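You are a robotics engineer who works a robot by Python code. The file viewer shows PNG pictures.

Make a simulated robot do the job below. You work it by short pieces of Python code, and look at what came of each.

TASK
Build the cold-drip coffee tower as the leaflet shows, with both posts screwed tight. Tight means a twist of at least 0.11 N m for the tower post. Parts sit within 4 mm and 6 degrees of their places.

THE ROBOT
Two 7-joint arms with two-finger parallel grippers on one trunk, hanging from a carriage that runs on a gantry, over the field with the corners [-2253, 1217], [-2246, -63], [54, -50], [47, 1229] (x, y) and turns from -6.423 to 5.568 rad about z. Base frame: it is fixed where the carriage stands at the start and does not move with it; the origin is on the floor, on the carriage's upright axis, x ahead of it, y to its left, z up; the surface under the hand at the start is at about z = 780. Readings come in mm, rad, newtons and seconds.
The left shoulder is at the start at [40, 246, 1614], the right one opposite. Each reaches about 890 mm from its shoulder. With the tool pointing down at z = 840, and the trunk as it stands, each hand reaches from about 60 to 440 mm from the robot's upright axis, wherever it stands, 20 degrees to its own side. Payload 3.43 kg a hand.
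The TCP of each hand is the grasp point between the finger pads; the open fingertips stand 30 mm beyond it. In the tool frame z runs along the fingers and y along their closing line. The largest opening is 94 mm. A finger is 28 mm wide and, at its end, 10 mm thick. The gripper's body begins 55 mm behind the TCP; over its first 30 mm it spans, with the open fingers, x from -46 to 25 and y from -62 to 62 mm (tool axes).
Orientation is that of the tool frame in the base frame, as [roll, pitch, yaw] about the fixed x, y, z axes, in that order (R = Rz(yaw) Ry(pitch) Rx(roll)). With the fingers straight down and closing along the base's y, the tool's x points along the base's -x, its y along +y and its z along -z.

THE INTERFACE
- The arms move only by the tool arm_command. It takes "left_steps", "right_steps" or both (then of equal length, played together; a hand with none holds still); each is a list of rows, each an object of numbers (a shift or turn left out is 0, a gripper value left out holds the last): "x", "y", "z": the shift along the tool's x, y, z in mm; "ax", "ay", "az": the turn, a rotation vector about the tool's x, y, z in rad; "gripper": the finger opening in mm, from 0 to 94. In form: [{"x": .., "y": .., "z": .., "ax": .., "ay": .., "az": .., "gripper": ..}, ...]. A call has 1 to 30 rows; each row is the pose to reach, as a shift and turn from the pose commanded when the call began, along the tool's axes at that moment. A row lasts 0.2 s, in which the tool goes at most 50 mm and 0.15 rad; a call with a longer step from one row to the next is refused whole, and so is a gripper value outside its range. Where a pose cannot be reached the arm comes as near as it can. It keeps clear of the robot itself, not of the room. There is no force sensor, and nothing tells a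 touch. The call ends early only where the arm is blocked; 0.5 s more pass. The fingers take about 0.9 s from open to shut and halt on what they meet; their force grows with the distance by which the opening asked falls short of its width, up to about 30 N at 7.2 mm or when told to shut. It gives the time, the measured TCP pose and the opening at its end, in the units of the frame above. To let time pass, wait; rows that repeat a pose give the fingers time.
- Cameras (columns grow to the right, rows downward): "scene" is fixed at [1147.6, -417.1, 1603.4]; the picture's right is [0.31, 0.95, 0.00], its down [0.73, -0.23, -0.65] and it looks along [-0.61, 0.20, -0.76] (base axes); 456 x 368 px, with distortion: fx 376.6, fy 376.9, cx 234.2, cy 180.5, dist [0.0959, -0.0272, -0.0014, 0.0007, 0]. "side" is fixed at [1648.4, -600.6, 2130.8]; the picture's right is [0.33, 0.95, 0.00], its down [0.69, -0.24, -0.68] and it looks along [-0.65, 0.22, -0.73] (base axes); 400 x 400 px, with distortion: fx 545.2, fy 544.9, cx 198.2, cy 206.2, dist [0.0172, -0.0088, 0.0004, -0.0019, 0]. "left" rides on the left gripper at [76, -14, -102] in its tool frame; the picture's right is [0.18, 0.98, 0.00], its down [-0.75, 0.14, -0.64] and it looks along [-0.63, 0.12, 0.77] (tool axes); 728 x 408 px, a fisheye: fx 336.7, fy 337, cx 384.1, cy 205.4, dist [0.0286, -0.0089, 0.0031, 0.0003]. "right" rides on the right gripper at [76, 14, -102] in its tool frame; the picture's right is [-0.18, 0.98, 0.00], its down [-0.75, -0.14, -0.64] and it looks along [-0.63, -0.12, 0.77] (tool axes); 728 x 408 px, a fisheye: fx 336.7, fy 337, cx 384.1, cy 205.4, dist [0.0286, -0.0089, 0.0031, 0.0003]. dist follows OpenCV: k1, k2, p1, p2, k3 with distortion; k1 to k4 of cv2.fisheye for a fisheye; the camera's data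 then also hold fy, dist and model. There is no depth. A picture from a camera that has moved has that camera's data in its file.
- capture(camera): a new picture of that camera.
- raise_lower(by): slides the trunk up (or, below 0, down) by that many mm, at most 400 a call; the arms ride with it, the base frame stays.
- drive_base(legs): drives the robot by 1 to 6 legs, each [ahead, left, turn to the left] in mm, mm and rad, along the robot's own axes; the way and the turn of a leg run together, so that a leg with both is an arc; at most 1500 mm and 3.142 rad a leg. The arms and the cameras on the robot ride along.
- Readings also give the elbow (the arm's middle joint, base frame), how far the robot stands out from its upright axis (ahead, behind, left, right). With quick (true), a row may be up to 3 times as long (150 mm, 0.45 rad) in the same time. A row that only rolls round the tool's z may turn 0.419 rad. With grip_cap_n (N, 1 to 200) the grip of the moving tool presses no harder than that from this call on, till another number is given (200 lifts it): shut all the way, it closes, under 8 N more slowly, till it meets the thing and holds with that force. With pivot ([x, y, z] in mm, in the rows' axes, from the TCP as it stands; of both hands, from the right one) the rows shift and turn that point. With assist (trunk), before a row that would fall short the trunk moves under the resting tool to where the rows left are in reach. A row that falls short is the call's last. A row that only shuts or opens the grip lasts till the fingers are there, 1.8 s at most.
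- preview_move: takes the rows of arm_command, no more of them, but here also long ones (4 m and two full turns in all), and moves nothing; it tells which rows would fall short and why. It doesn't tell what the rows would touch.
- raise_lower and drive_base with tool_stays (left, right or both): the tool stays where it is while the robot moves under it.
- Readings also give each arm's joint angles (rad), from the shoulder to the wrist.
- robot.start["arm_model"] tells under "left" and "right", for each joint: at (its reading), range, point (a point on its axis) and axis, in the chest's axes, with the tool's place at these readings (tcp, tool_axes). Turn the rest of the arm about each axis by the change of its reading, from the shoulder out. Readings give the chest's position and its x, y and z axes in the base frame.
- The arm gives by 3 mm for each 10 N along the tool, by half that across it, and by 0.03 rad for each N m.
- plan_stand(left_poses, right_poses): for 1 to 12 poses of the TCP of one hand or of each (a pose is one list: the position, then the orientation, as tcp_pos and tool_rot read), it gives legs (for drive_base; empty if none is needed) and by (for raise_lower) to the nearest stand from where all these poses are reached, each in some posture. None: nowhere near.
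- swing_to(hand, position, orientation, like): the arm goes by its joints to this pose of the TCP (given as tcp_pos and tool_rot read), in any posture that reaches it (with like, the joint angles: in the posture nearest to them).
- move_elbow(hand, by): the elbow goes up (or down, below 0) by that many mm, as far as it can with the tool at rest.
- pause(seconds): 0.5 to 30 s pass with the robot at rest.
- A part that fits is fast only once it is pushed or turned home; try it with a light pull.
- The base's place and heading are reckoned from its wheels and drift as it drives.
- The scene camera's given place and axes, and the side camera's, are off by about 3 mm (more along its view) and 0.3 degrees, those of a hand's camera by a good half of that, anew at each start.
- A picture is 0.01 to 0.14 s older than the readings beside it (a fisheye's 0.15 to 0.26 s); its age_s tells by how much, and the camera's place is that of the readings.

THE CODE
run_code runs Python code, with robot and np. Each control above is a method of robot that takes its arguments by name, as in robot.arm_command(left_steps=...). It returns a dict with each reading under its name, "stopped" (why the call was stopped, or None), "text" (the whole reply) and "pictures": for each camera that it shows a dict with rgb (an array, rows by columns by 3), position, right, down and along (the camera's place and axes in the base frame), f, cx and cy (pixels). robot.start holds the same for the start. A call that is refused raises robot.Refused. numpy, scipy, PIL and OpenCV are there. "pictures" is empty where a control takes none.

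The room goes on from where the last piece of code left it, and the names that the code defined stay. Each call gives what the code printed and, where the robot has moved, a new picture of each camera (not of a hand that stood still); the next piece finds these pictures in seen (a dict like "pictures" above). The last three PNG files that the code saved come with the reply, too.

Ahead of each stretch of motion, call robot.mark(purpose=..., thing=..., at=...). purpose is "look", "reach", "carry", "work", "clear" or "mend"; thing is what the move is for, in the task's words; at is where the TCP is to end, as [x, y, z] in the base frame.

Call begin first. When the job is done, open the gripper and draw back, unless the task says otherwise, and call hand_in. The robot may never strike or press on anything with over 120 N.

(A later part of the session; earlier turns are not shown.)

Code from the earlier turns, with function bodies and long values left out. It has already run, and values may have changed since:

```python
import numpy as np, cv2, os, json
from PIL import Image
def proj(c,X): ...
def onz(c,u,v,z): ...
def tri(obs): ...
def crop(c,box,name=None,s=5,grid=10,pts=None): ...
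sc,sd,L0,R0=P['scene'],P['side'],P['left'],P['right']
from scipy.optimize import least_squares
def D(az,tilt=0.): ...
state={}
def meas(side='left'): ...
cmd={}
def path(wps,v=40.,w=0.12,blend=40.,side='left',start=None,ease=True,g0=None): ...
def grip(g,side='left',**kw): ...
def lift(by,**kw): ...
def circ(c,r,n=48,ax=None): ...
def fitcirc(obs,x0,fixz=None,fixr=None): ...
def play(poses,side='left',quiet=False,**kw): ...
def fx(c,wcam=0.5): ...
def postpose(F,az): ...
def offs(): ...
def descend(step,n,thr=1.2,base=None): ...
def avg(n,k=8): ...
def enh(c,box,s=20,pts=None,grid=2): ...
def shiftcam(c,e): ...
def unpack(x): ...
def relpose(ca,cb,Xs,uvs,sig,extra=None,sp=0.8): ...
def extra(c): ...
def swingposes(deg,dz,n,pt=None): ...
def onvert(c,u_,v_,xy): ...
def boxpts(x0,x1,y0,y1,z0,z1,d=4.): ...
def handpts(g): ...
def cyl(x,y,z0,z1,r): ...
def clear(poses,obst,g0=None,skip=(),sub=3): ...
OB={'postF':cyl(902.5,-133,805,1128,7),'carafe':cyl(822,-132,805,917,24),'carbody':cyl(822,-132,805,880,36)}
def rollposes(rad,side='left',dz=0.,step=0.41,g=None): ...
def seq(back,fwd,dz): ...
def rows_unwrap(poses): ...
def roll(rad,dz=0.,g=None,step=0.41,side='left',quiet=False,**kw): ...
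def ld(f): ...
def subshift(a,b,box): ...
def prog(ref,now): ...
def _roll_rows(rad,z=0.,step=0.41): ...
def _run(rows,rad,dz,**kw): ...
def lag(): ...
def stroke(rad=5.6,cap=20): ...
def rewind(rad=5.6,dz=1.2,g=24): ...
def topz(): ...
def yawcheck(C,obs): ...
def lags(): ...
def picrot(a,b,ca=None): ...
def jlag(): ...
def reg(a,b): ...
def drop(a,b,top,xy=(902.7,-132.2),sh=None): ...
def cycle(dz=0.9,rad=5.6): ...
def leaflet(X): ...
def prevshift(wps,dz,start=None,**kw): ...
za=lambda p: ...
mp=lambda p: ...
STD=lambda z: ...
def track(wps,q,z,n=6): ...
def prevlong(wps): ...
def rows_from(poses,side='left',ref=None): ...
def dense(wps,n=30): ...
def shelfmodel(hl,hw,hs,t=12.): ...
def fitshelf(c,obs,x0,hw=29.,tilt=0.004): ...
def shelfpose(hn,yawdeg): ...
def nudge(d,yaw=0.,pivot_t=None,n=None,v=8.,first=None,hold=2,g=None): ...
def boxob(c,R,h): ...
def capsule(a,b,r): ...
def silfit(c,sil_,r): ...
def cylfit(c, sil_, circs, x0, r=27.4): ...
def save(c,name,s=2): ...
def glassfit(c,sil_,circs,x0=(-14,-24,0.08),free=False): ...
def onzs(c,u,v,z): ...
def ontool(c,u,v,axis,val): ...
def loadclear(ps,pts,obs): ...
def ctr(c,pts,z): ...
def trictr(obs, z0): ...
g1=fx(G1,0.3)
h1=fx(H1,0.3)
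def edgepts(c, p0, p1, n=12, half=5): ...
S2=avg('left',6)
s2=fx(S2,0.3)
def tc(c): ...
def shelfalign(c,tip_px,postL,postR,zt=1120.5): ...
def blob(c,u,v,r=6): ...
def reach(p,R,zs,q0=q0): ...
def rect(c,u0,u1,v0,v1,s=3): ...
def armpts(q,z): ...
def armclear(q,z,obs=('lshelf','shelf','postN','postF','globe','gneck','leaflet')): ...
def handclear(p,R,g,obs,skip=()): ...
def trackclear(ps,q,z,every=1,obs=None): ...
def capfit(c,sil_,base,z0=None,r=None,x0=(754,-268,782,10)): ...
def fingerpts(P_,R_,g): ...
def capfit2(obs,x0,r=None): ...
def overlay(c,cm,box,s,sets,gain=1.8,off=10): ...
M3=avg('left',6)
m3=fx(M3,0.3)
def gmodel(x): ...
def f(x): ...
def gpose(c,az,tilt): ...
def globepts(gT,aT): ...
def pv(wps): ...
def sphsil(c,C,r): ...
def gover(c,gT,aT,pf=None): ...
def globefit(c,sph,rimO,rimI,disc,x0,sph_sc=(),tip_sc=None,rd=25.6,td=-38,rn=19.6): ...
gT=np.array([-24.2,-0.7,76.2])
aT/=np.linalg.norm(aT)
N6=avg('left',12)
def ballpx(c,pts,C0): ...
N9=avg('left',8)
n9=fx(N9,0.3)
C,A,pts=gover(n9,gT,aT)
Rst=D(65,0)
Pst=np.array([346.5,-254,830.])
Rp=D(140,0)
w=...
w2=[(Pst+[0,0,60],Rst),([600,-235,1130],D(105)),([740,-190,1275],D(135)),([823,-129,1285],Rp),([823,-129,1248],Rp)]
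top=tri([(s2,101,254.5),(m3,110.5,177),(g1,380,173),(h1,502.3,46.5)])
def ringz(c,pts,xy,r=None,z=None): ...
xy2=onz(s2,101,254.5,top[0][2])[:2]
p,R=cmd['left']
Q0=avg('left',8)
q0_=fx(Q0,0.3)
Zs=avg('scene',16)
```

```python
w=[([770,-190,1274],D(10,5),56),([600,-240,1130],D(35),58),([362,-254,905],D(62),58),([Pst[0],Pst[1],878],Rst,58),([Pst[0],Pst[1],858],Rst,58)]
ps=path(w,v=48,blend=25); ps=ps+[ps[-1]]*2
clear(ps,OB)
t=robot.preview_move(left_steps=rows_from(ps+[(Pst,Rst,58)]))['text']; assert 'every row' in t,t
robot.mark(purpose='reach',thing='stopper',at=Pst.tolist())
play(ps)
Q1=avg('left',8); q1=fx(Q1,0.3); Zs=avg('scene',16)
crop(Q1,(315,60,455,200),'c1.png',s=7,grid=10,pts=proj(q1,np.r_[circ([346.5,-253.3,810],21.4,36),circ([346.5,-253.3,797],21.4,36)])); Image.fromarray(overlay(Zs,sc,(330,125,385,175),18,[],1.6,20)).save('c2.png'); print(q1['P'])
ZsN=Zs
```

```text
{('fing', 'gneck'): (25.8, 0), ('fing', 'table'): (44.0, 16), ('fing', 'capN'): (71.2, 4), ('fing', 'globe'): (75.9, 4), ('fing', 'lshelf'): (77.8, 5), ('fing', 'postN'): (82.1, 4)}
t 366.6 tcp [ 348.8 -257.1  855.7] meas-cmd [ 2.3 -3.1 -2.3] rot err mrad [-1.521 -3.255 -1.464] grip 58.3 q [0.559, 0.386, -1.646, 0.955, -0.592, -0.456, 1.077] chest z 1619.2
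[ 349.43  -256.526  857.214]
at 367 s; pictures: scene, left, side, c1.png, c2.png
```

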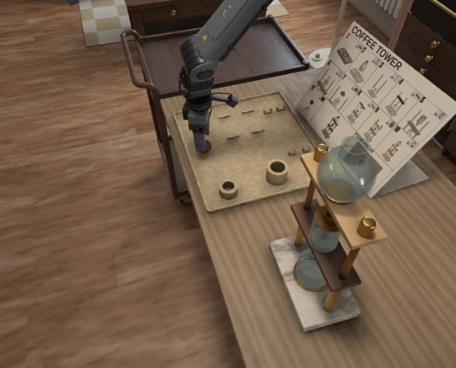

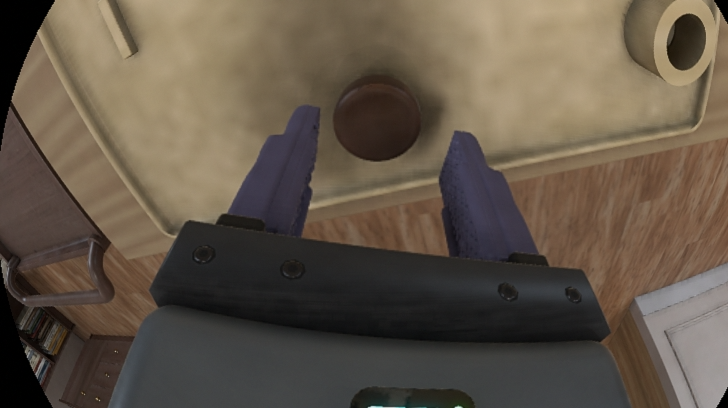

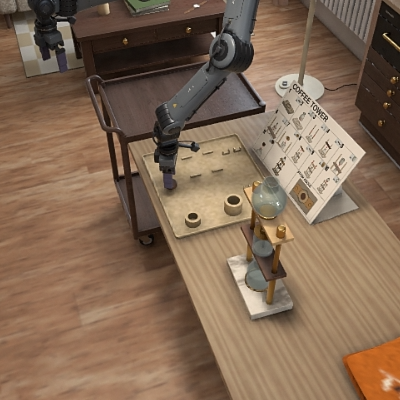

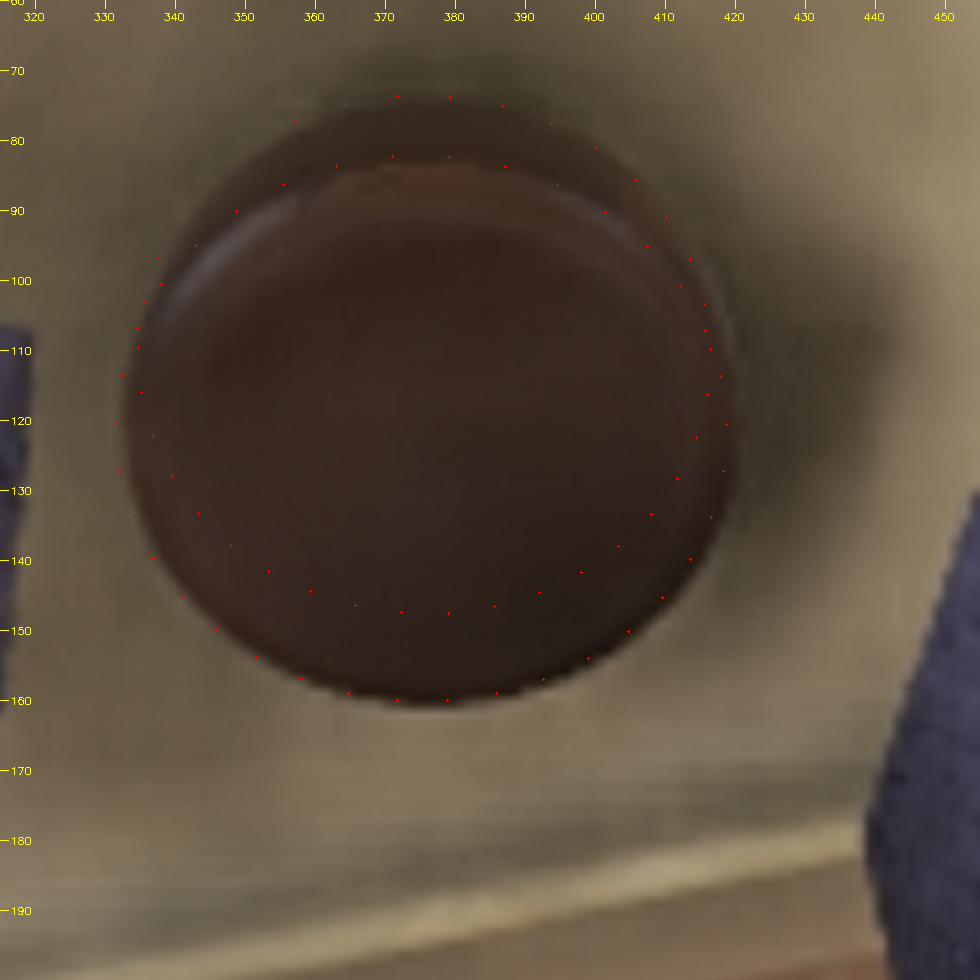

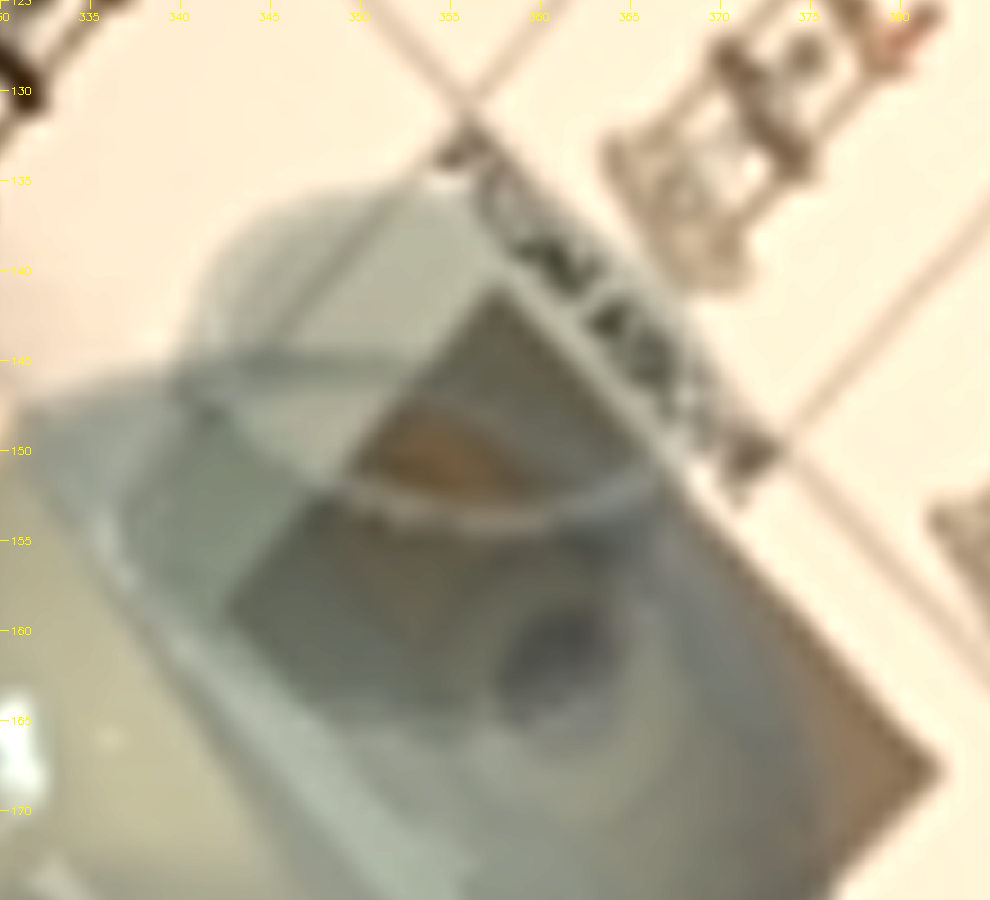

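```python
nudge([-2.4,2.6,-27.5],first=-10,v=12,g=53,hold=0)
grip(0)
Q2=avg('left',8); q2=fx(Q2,0.3)
im=crop(Q2,(315,80,455,210),None,s=7,grid=10,pts=proj(q2,np.r_[circ([346.9,-253.9,810],21.4,36),circ([346.9,-253.9,797],21.4,36)])).astype(float); Image.fromarray(np.clip(im*2,0,255).astype(np.uint8)).save('c1.png'); print(q2['P'])
```

```text
t 368.0 tcp [ 349.  -254.4  828.1] meas-cmd [ 4.9 -3.  -2.4] rot err mrad [-1.517 -3.256  0.536] grip 53.2 q [0.524, 0.288, -1.655, 0.761, -0.536, -0.377, 1.016] chest z 1619.2
t 369.3 tcp [ 349.3 -254.2  828. ] meas-cmd [ 5.2 -2.8 -2.5] rot err mrad [-1.517 -3.256  0.536] grip 42.0 q [0.524, 0.29, -1.655, 0.759, -0.536, -0.375, 1.016] chest z 1619.2
[ 348.32  -253.882  827.975]
at 369 s; pictures: scene, left, side, c1.png
```

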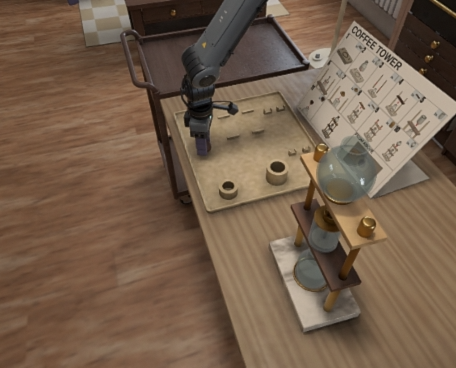

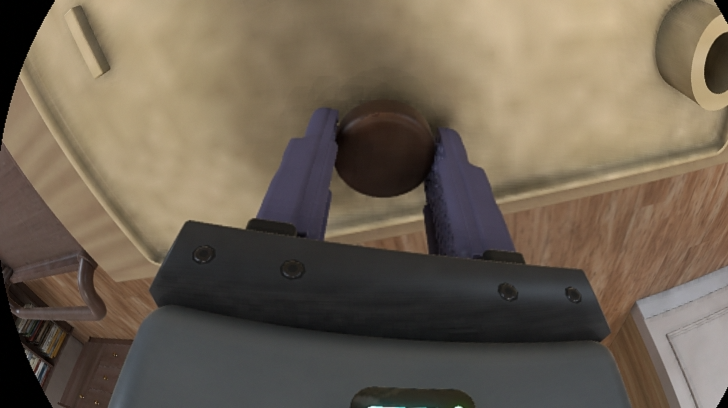

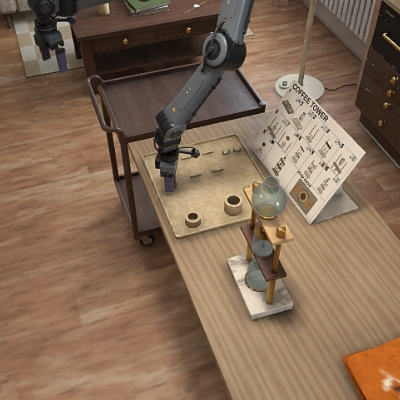

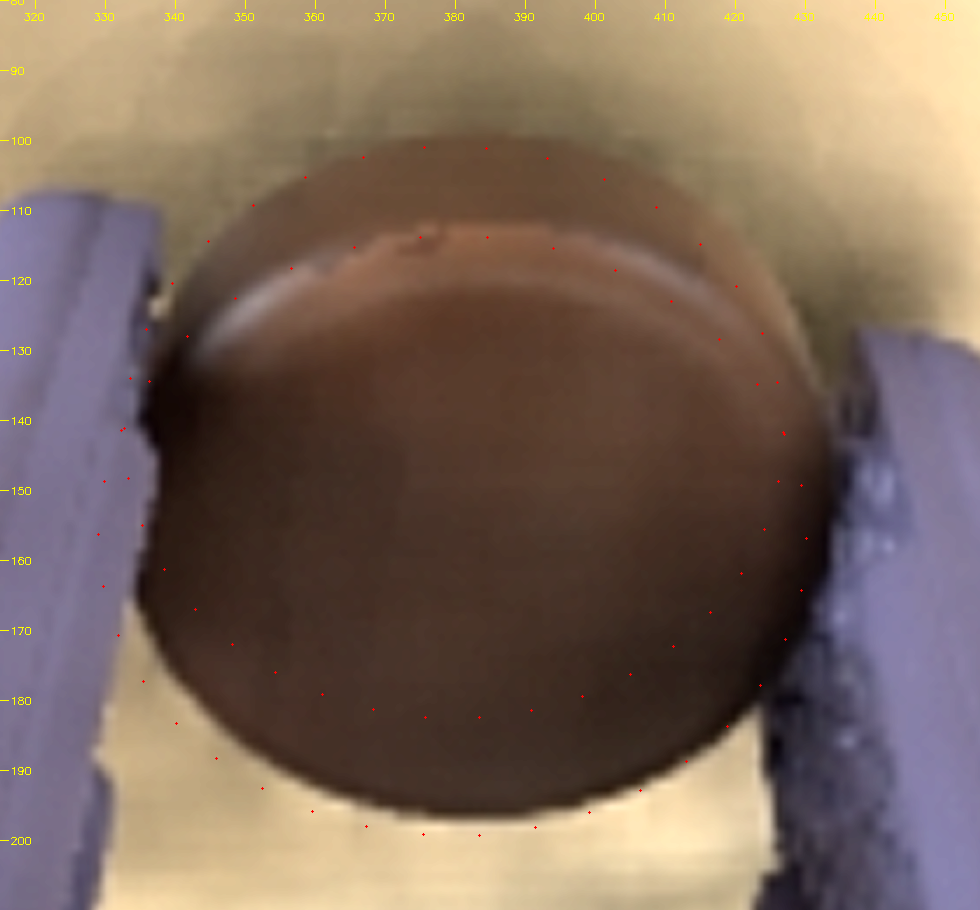

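```python
p,R=cmd['left']
stT=np.array([0.5,0,44.5])
w=[(p+[0,0,60],R,None),([600,-235,1130],D(105),None),([740,-195,1282],D(135),None),([821,-128,1288],Rp,None),([821,-128,1271],Rp,None)]
ps=path(w,v=44,blend=22); ps=ps+[ps[-1]]*2
clear(ps,OB); loadclear(ps,np.r_[circ(stT,17),circ([0.5,0,31],21.5)],['gneck','globe','capN','lshelf','gring'])
t=robot.preview_move(left_steps=rows_from(ps+[(np.array([821,-128,1240.]),Rp,None)]))['text']; print(t); assert 'every row' in t
robot.mark(purpose='carry',thing='stopper',at=[823,-129,1246])
play(ps)
Q3=avg('left',10); q3=fx(Q3,0.3); Zs=avg('scene',20)
im=crop(Q3,(300,30,470,210),None,s=6,grid=10).astype(float); Image.fromarray(np.clip((im-10)*1.6,0,255).astype(np.uint8)).save('c1.png')
Sb=q3['P']+q3['R']@stT
sets=[(circ(Sb,16,30),(0,255,0),1),(circ(Sb+[0,0,13.5],21.3,30),(0,255,255),1),(fingerpts(q3['P'],q3['R'],42),(255,0,0),2)]
Image.fromarray(overlay(Zs,sc,(330,105,390,165),18,sets,1.4,5)).save('c2.png'); print(q3['P'],Sb)
```

```text
{('fing', 'table'): (22.2, 0), ('fing', 'gneck'): (25.5, 18), ('fing', 'lshelf'): (78.7, 12), ('fing', 'capN'): (81.0, 12), ('fing', 'globe'): (87.6, 13), ('fing', 'postN'): (90.4, 12)}
{'gneck': (11.0, 18), 'globe': (73.6, 20), 'capN': (87.9, 13), 'lshelf': (83.0, 12), 'gring': (117.5, 3)}
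every row is in reach
t 373.7 tcp [ 822.9 -130.3 1273.1] meas-cmd [ 1.9 -2.3  2.1] rot err mrad [-5.843 -2.928 -0.469] grip 42.0 q [1.101, 1.363, -1.23, 1.117, -1.415, -0.03, 1.758] chest z 1619.1
[ 823.56  -128.929 1271.763] [ 823.262 -128.877 1227.261]
at 374 s; pictures: scene, left, side, c1.png, c2.png
```

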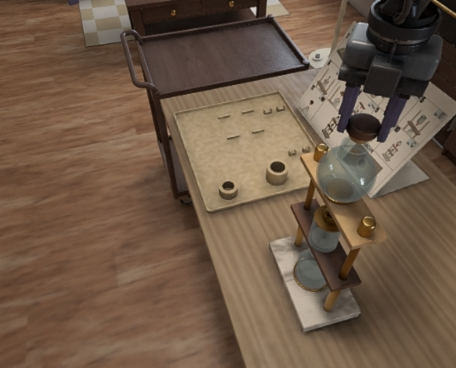

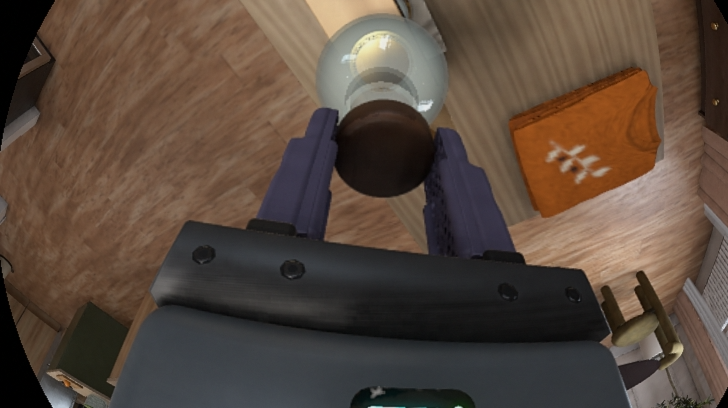

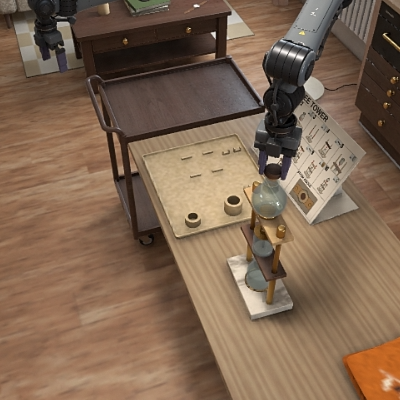

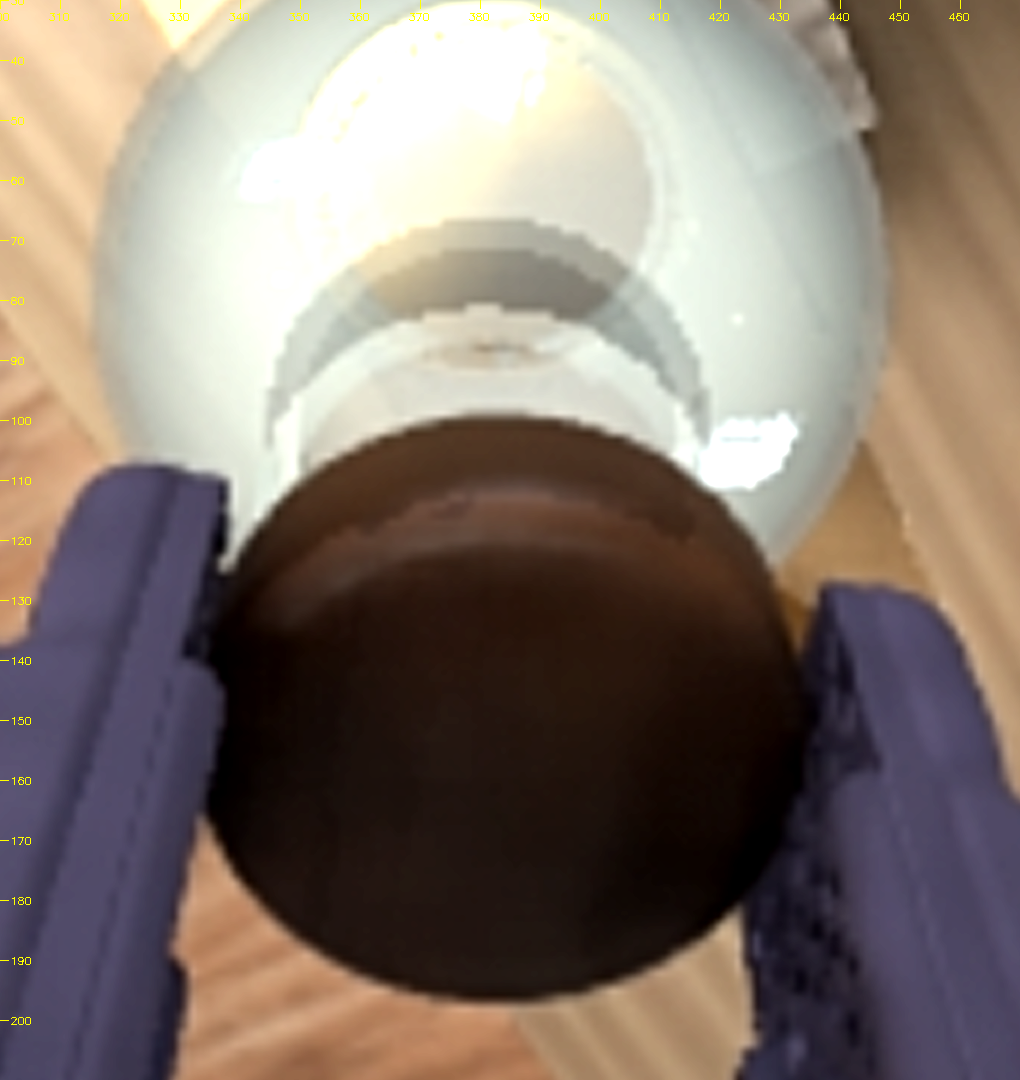

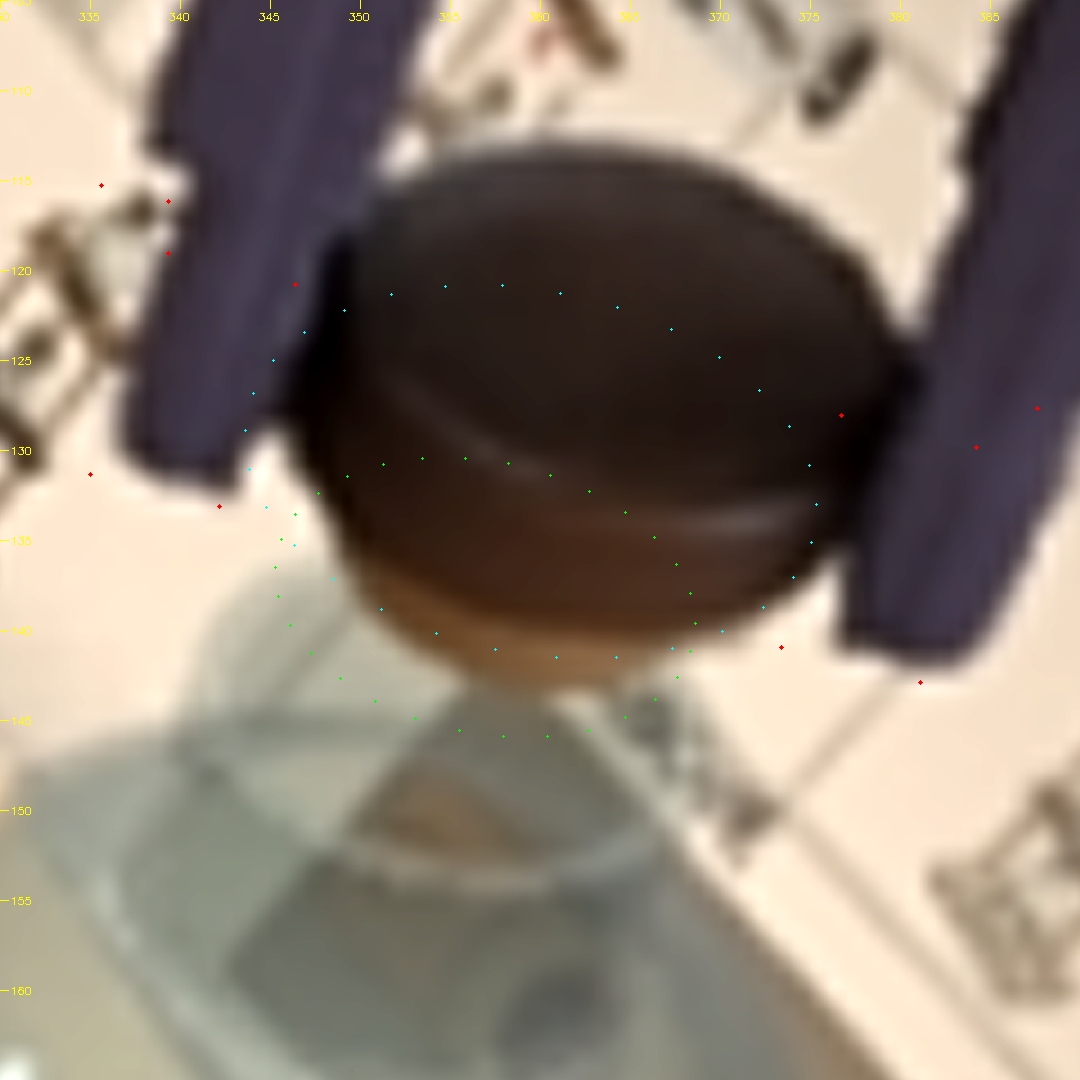

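```python
import inspect
print(cmd['left'], meas())
```

```text
(array([ 821., -128., 1271.]), array([[-0.766,  0.643,  0.   ],
       [ 0.643,  0.766,  0.   ],
       [ 0.   ,  0.   , -1.   ]])) (array([ 822.9, -130.3, 1273.1]), array([[-0.766,  0.643,  0.003],
       [ 0.643,  0.766, -0.006],
       [-0.006, -0.003, -1.   ]]))
at 374 s; pictures: none, as the robot has not moved
```

```python
Qh=avg('left',8); qh=fx(Qh,0.3)
Zs=avg('scene',12); Zd=avg('side',12)
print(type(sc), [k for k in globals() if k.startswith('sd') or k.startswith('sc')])
save(Qh,'/tmp/h.png',2)
im=crop(Qh,(290,30,480,220),'/tmp/h2.png',s=6,grid=10)
im=crop(Zs,(320,105,400,185),'/tmp/s2.png',s=12,grid=5)
print(qh['P'],qh['R'])
```

```text
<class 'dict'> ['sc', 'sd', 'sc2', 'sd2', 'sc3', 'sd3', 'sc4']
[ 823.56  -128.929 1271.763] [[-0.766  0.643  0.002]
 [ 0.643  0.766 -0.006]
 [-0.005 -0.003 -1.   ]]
at 374 s; pictures: h.png, h2.png, s2.png
```

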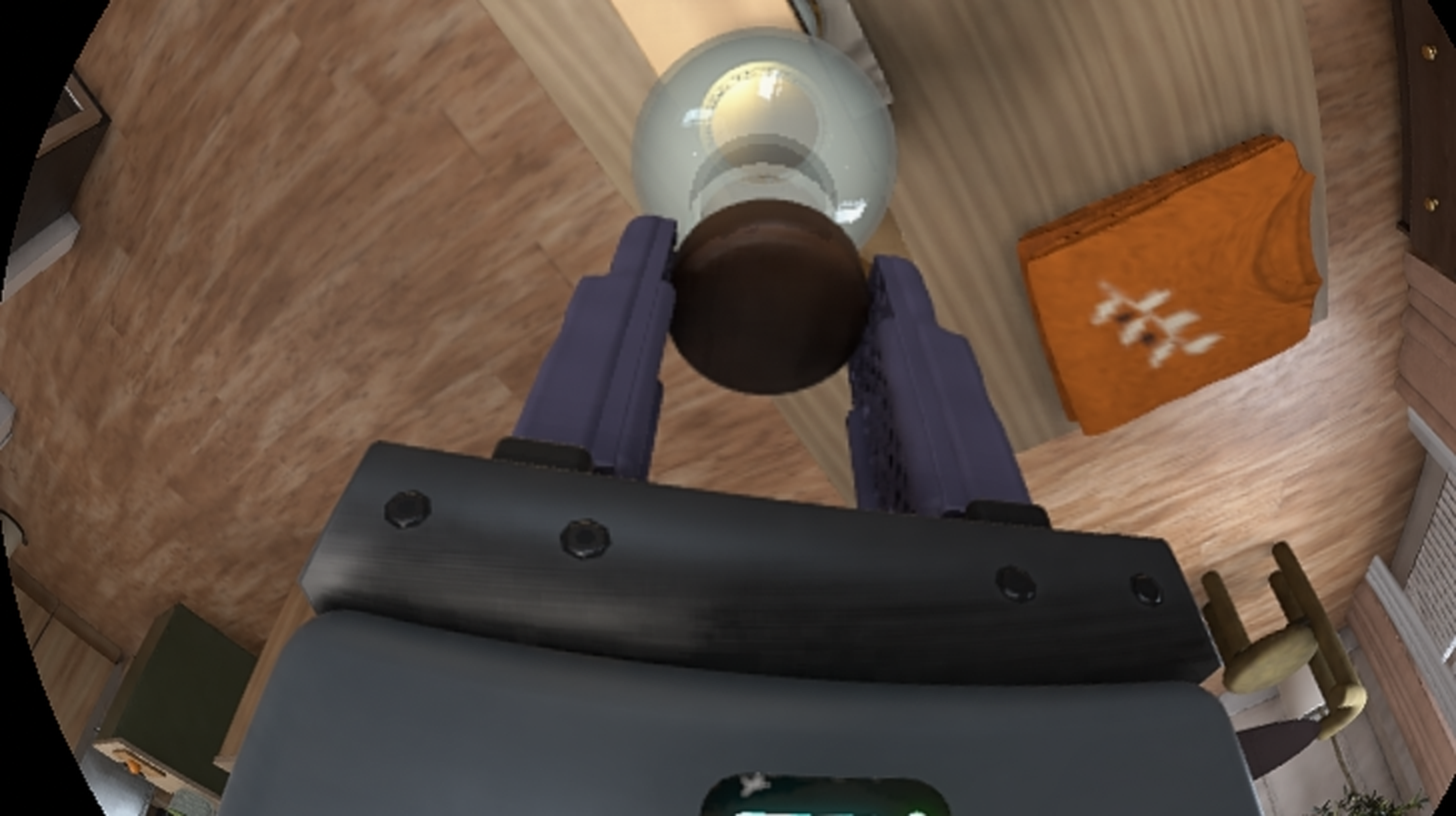

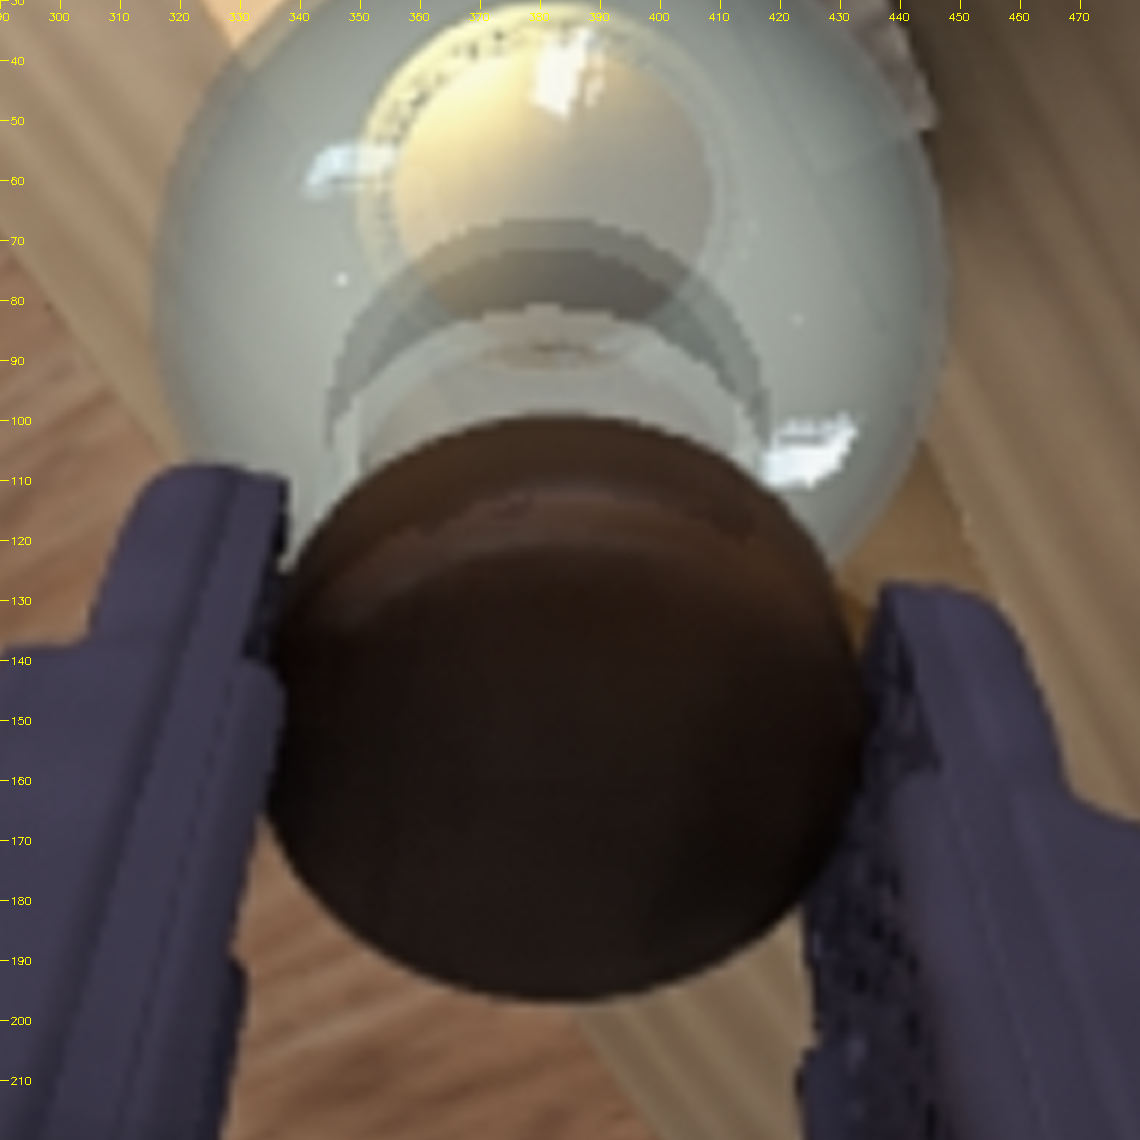

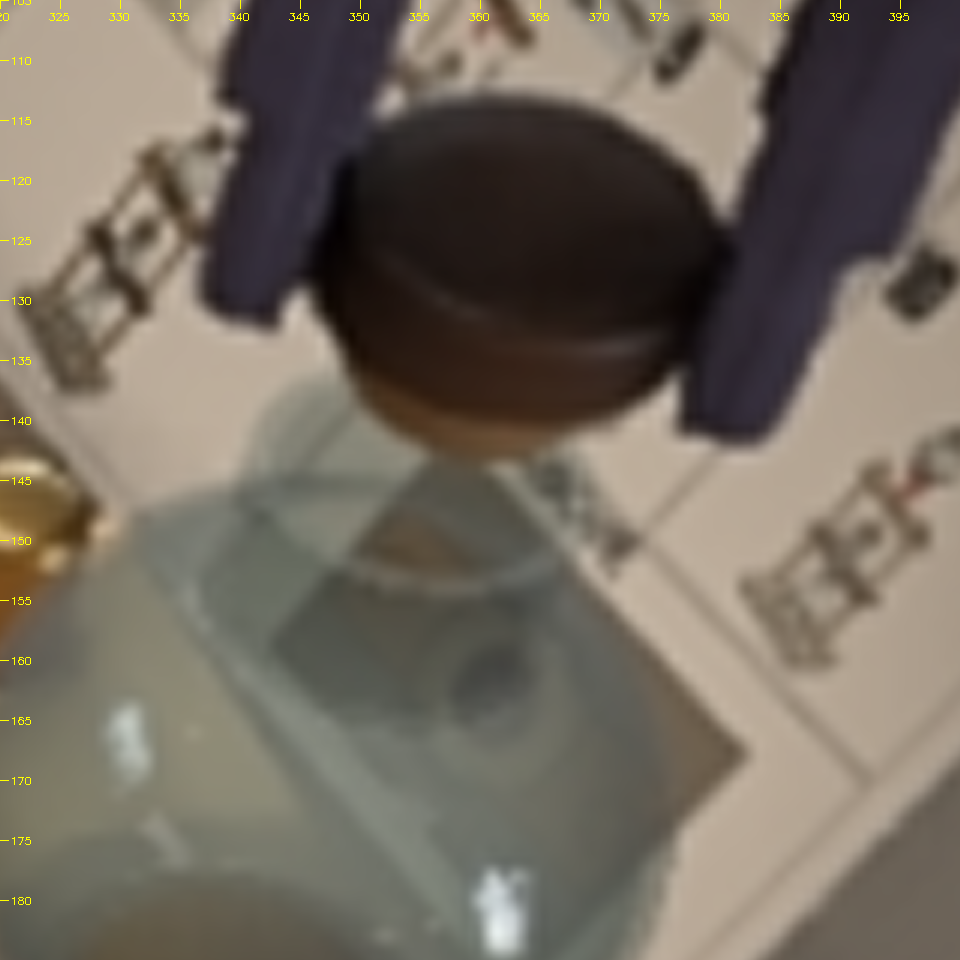

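```python
hb_h=[(384,98.8),(370,100.3),(360,104),(350,110.5),(400,101),(410,106),(420,114)]
ht_h=[(384,196.8),(370,195.3),(360,191.7),(345,181),(400,194.6),(410,190),(420,182.5)]
nr_h=[(381,80.7),(365,84),(352,93),(398,83.5),(410,93),(345.5,106),(419,106)]
nb_h=[(383,66),(370,67.5),(360,72),(350,83),(395,67.8),(405,73.3),(415,87)]
hb_s=[(364,140.6),(355,138.5),(349.5,134),(372,138.9),(376.5,135.5)]
ck_s=[(360,143.6),(352,139.3),(355,141.8),(365,142.6)]
ht_s=[(362,112.8),(355,114),(370,114.6),(377,119.3)]
nr_s=[(357,154.5),(350,152.8),(344,149),(340.7,143),(343,138.5),(347,136.3),(369.3,146),(366,152.3),(362,154)]
for nm,a,b in [('hb',hb_h,hb_s),('ht',ht_h,ht_s),('nr',nr_h,nr_s)]:
    z0={'hb':1241,'ht':1255,'nr':1215}[nm]
    print(nm,'joint',fitcirc([(qh,a),(sc,b)],[823,-129,z0,21]))
    for z in (z0-3,z0,z0+3):
        print('   z',z,'hand',fitcirc([(qh,a)],[823,-129,z,21],fixz=z),'scene',fitcirc([(sc,b)],[823,-129,z,21],fixz=z))
print('ck',[fitcirc([(sc,ck_s)],[823,-129,z,16],fixz=z,fixr=16) for z in (1225,1227,1229)])
print('nb',[fitcirc([(qh,nb_h)],[823,-129,z,19.5],fixz=z) for z in (1191,1194,1197)])
```

```text
hb joint (array([ 823.415, -127.47 , 1244.329,   22.335]), 0.8019393822343658)
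   z 1238 hand (array([ 824.403, -129.429, 1238.   ,   21.827]), 0.06442247601097763) scene (array([ 821.509, -122.946, 1238.   ,   19.937]), 0.31202498893592523)
   z 1241 hand (array([ 822.923, -128.571, 1241.   ,   21.345]), 0.0629987809551083) scene (array([ 824.186, -125.361, 1241.   ,   19.774]), 0.3094632058777893)
   z 1244 hand (array([ 821.442, -127.712, 1244.   ,   20.862]), 0.06157508589953767) scene (array([ 826.863, -127.776, 1244.   ,   19.61 ]), 0.3069014244125165)
ht joint (array([ 822.931, -127.697, 1256.395,   19.59 ]), 0.5749793712839621)
   z 1252 hand (array([ 824.655, -129.568, 1252.   ,   20.631]), 0.057664957745172135) scene (array([ 819.205, -122.623, 1252.   ,   19.373]), 0.1312364434936511)
   z 1255 hand (array([ 822.997, -128.607, 1255.   ,   20.123]), 0.056244062051784005) scene (array([ 822.009, -125.137, 1255.   ,   19.208]), 0.13011604130078988)
   z 1258 hand (array([ 821.34 , -127.647, 1258.   ,   19.615]), 0.05482316635920315) scene (array([ 824.812, -127.651, 1258.   ,   19.042]), 0.1289956391082385)
nr joint (array([ 822.893, -128.557, 1213.846,   19.76 ]), 0.5856290406255595)
   z 1212 hand (array([ 823.03 , -129.71 , 1212.   ,   19.942]), 0.21428826934032694) scene (array([ 821.623, -126.581, 1212.   ,   19.881]), 0.23516012292913038)
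   z 1215 hand (array([ 821.813, -128.984, 1215.   ,   19.572]), 0.21031384898848432) scene (array([ 824.122, -128.807, 1215.   ,   19.729]), 0.23335766925777207)
   z 1218 hand (array([ 820.595, -128.259, 1218.   ,   19.202]), 0.20633942844750353) scene (array([ 826.62 , -131.034, 1218.   ,   19.576]), 0.23155521562585668)
ck [(array([ 818.072, -120.039, 1225.   ,   16.   ]), 0.7918607226568233), (array([ 819.742, -121.547, 1227.   ,   16.   ]), 0.7955445836038063), (array([ 821.411, -123.055, 1229.   ,   16.   ]), 0.7991346028601617)]
nb [(array([ 822.189, -129.608, 1191.   ,   20.687]), 0.12390601359066439), (array([ 821.126, -128.968, 1194.   ,   20.348]), 0.12187199507576539), (array([ 820.062, -128.327, 1197.   ,   20.008]), 0.11983797666672014)]
at 374 s; pictures: none, as the robot has not moved
```

```python
robot.mark(purpose='carry',thing='stopper',at=[822.5,-130,1246])
nudge([-0.5,-1.0,-11.5],first=-4,v=8.)
print(offs())
Qh=avg('left',8); qh=fx(Qh,0.3); Zs=avg('scene',12)
im=crop(Qh,(290,30,480,220),'/tmp/h2.png',s=6,grid=10)
im=crop(Zs,(320,105,400,185),'/tmp/s2.png',s=12,grid=5)
print(qh['P'])
```

```text
t 374.6 tcp [ 822.4 -130.2 1259. ] meas-cmd [ 1.9 -1.2 -0.5] rot err mrad [-7.375 -1.642 -0.475] grip 42.0 q [1.077, 1.351, -1.237, 1.107, -1.386, -0.023, 1.756] chest z 1619.1
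[ 1.9 -1.2 -0.5]
[ 822.328 -130.229 1260.357]
at 375 s; pictures: scene, left, side, h2.png, s2.png
```

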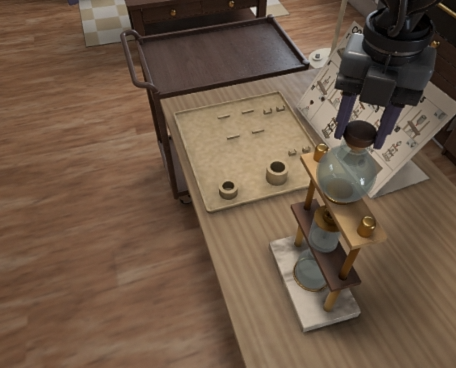

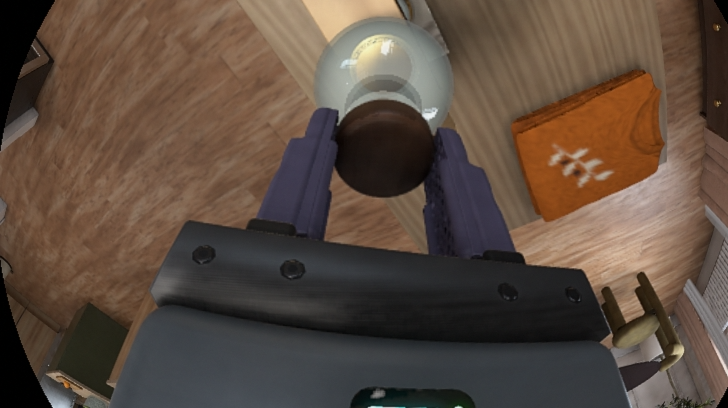

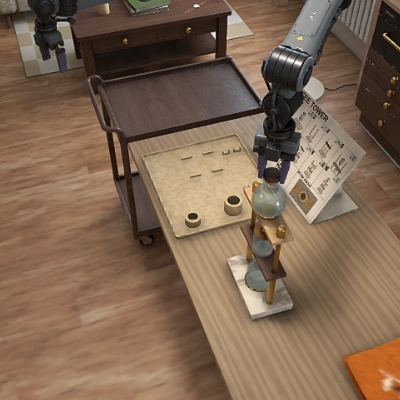

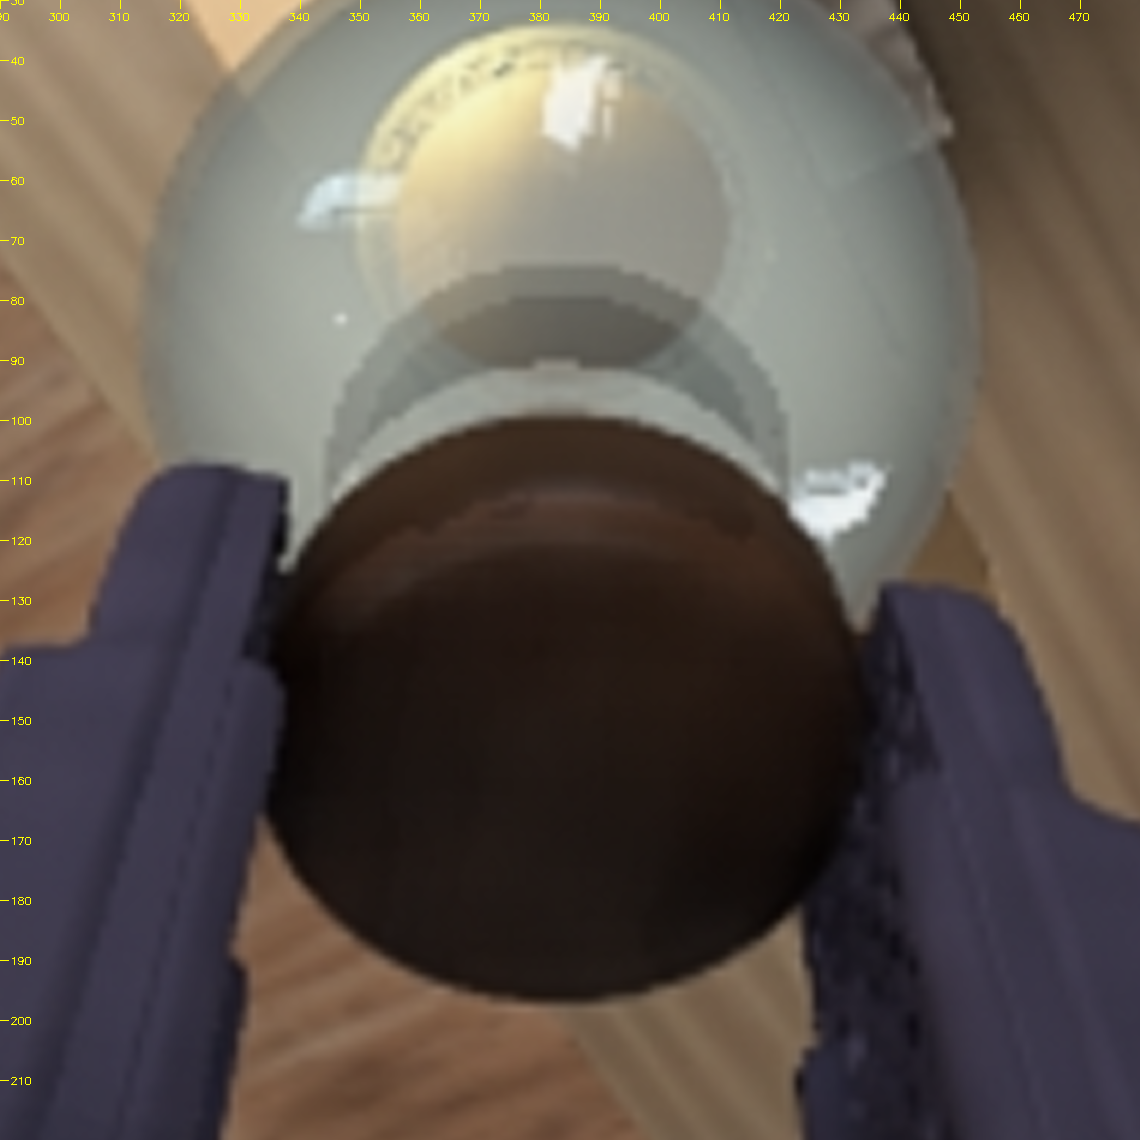

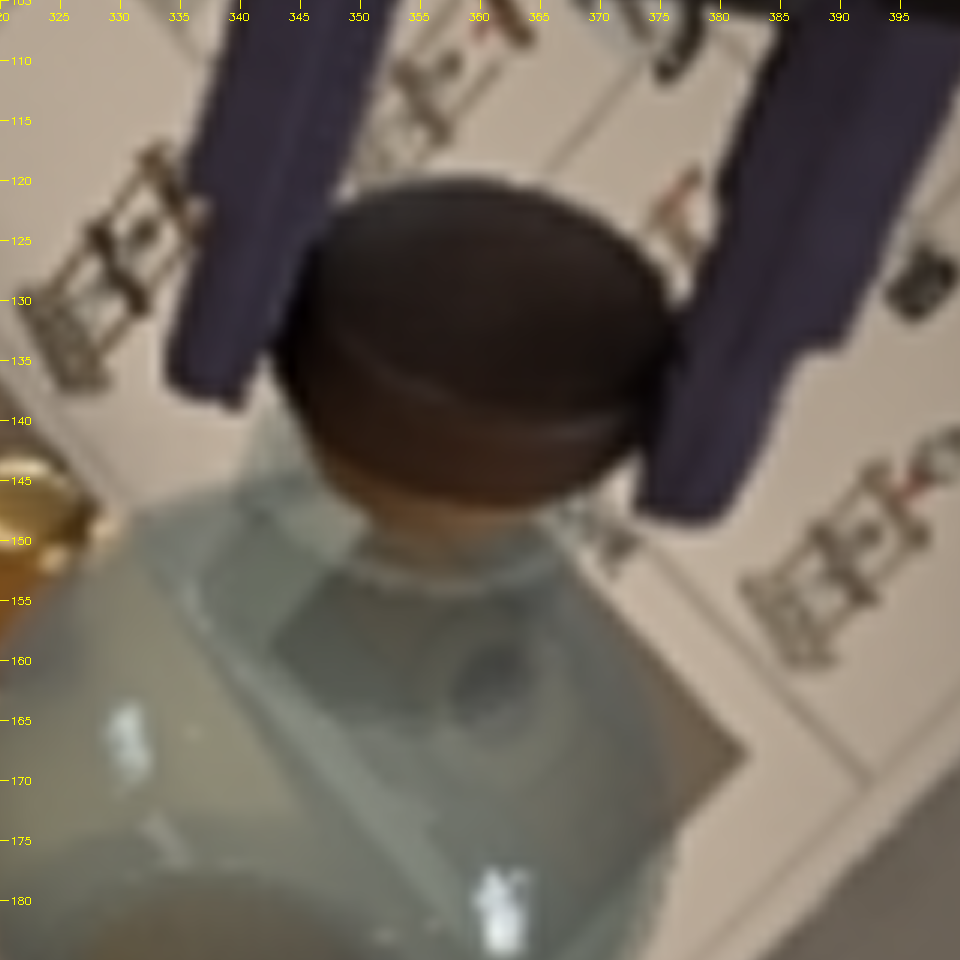

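```python
nudge([0,0,-8],v=4.,hold=1)
print(offs())
Qh=avg('left',6); qh=fx(Qh,0.3); Zs=avg('scene',10)
im=crop(Qh,(290,30,480,220),'/tmp/h2.png',s=6,grid=10)
im=crop(Zs,(320,105,400,185),'/tmp/s2.png',s=12,grid=5)
print(qh['P'])
```

```text
t 375.7 tcp [ 822.5 -130.9 1250. ] meas-cmd [ 2.  -1.9 -1.5] rot err mrad [-7.375 -1.642 -0.475] grip 42.0 q [1.061, 1.344, -1.241, 1.098, -1.363, -0.017, 1.754] chest z 1619.1
[ 2.  -1.9 -1.5]
[ 822.748 -130.287 1252.249]
at 376 s; pictures: scene, left, side, h2.png, s2.png
```

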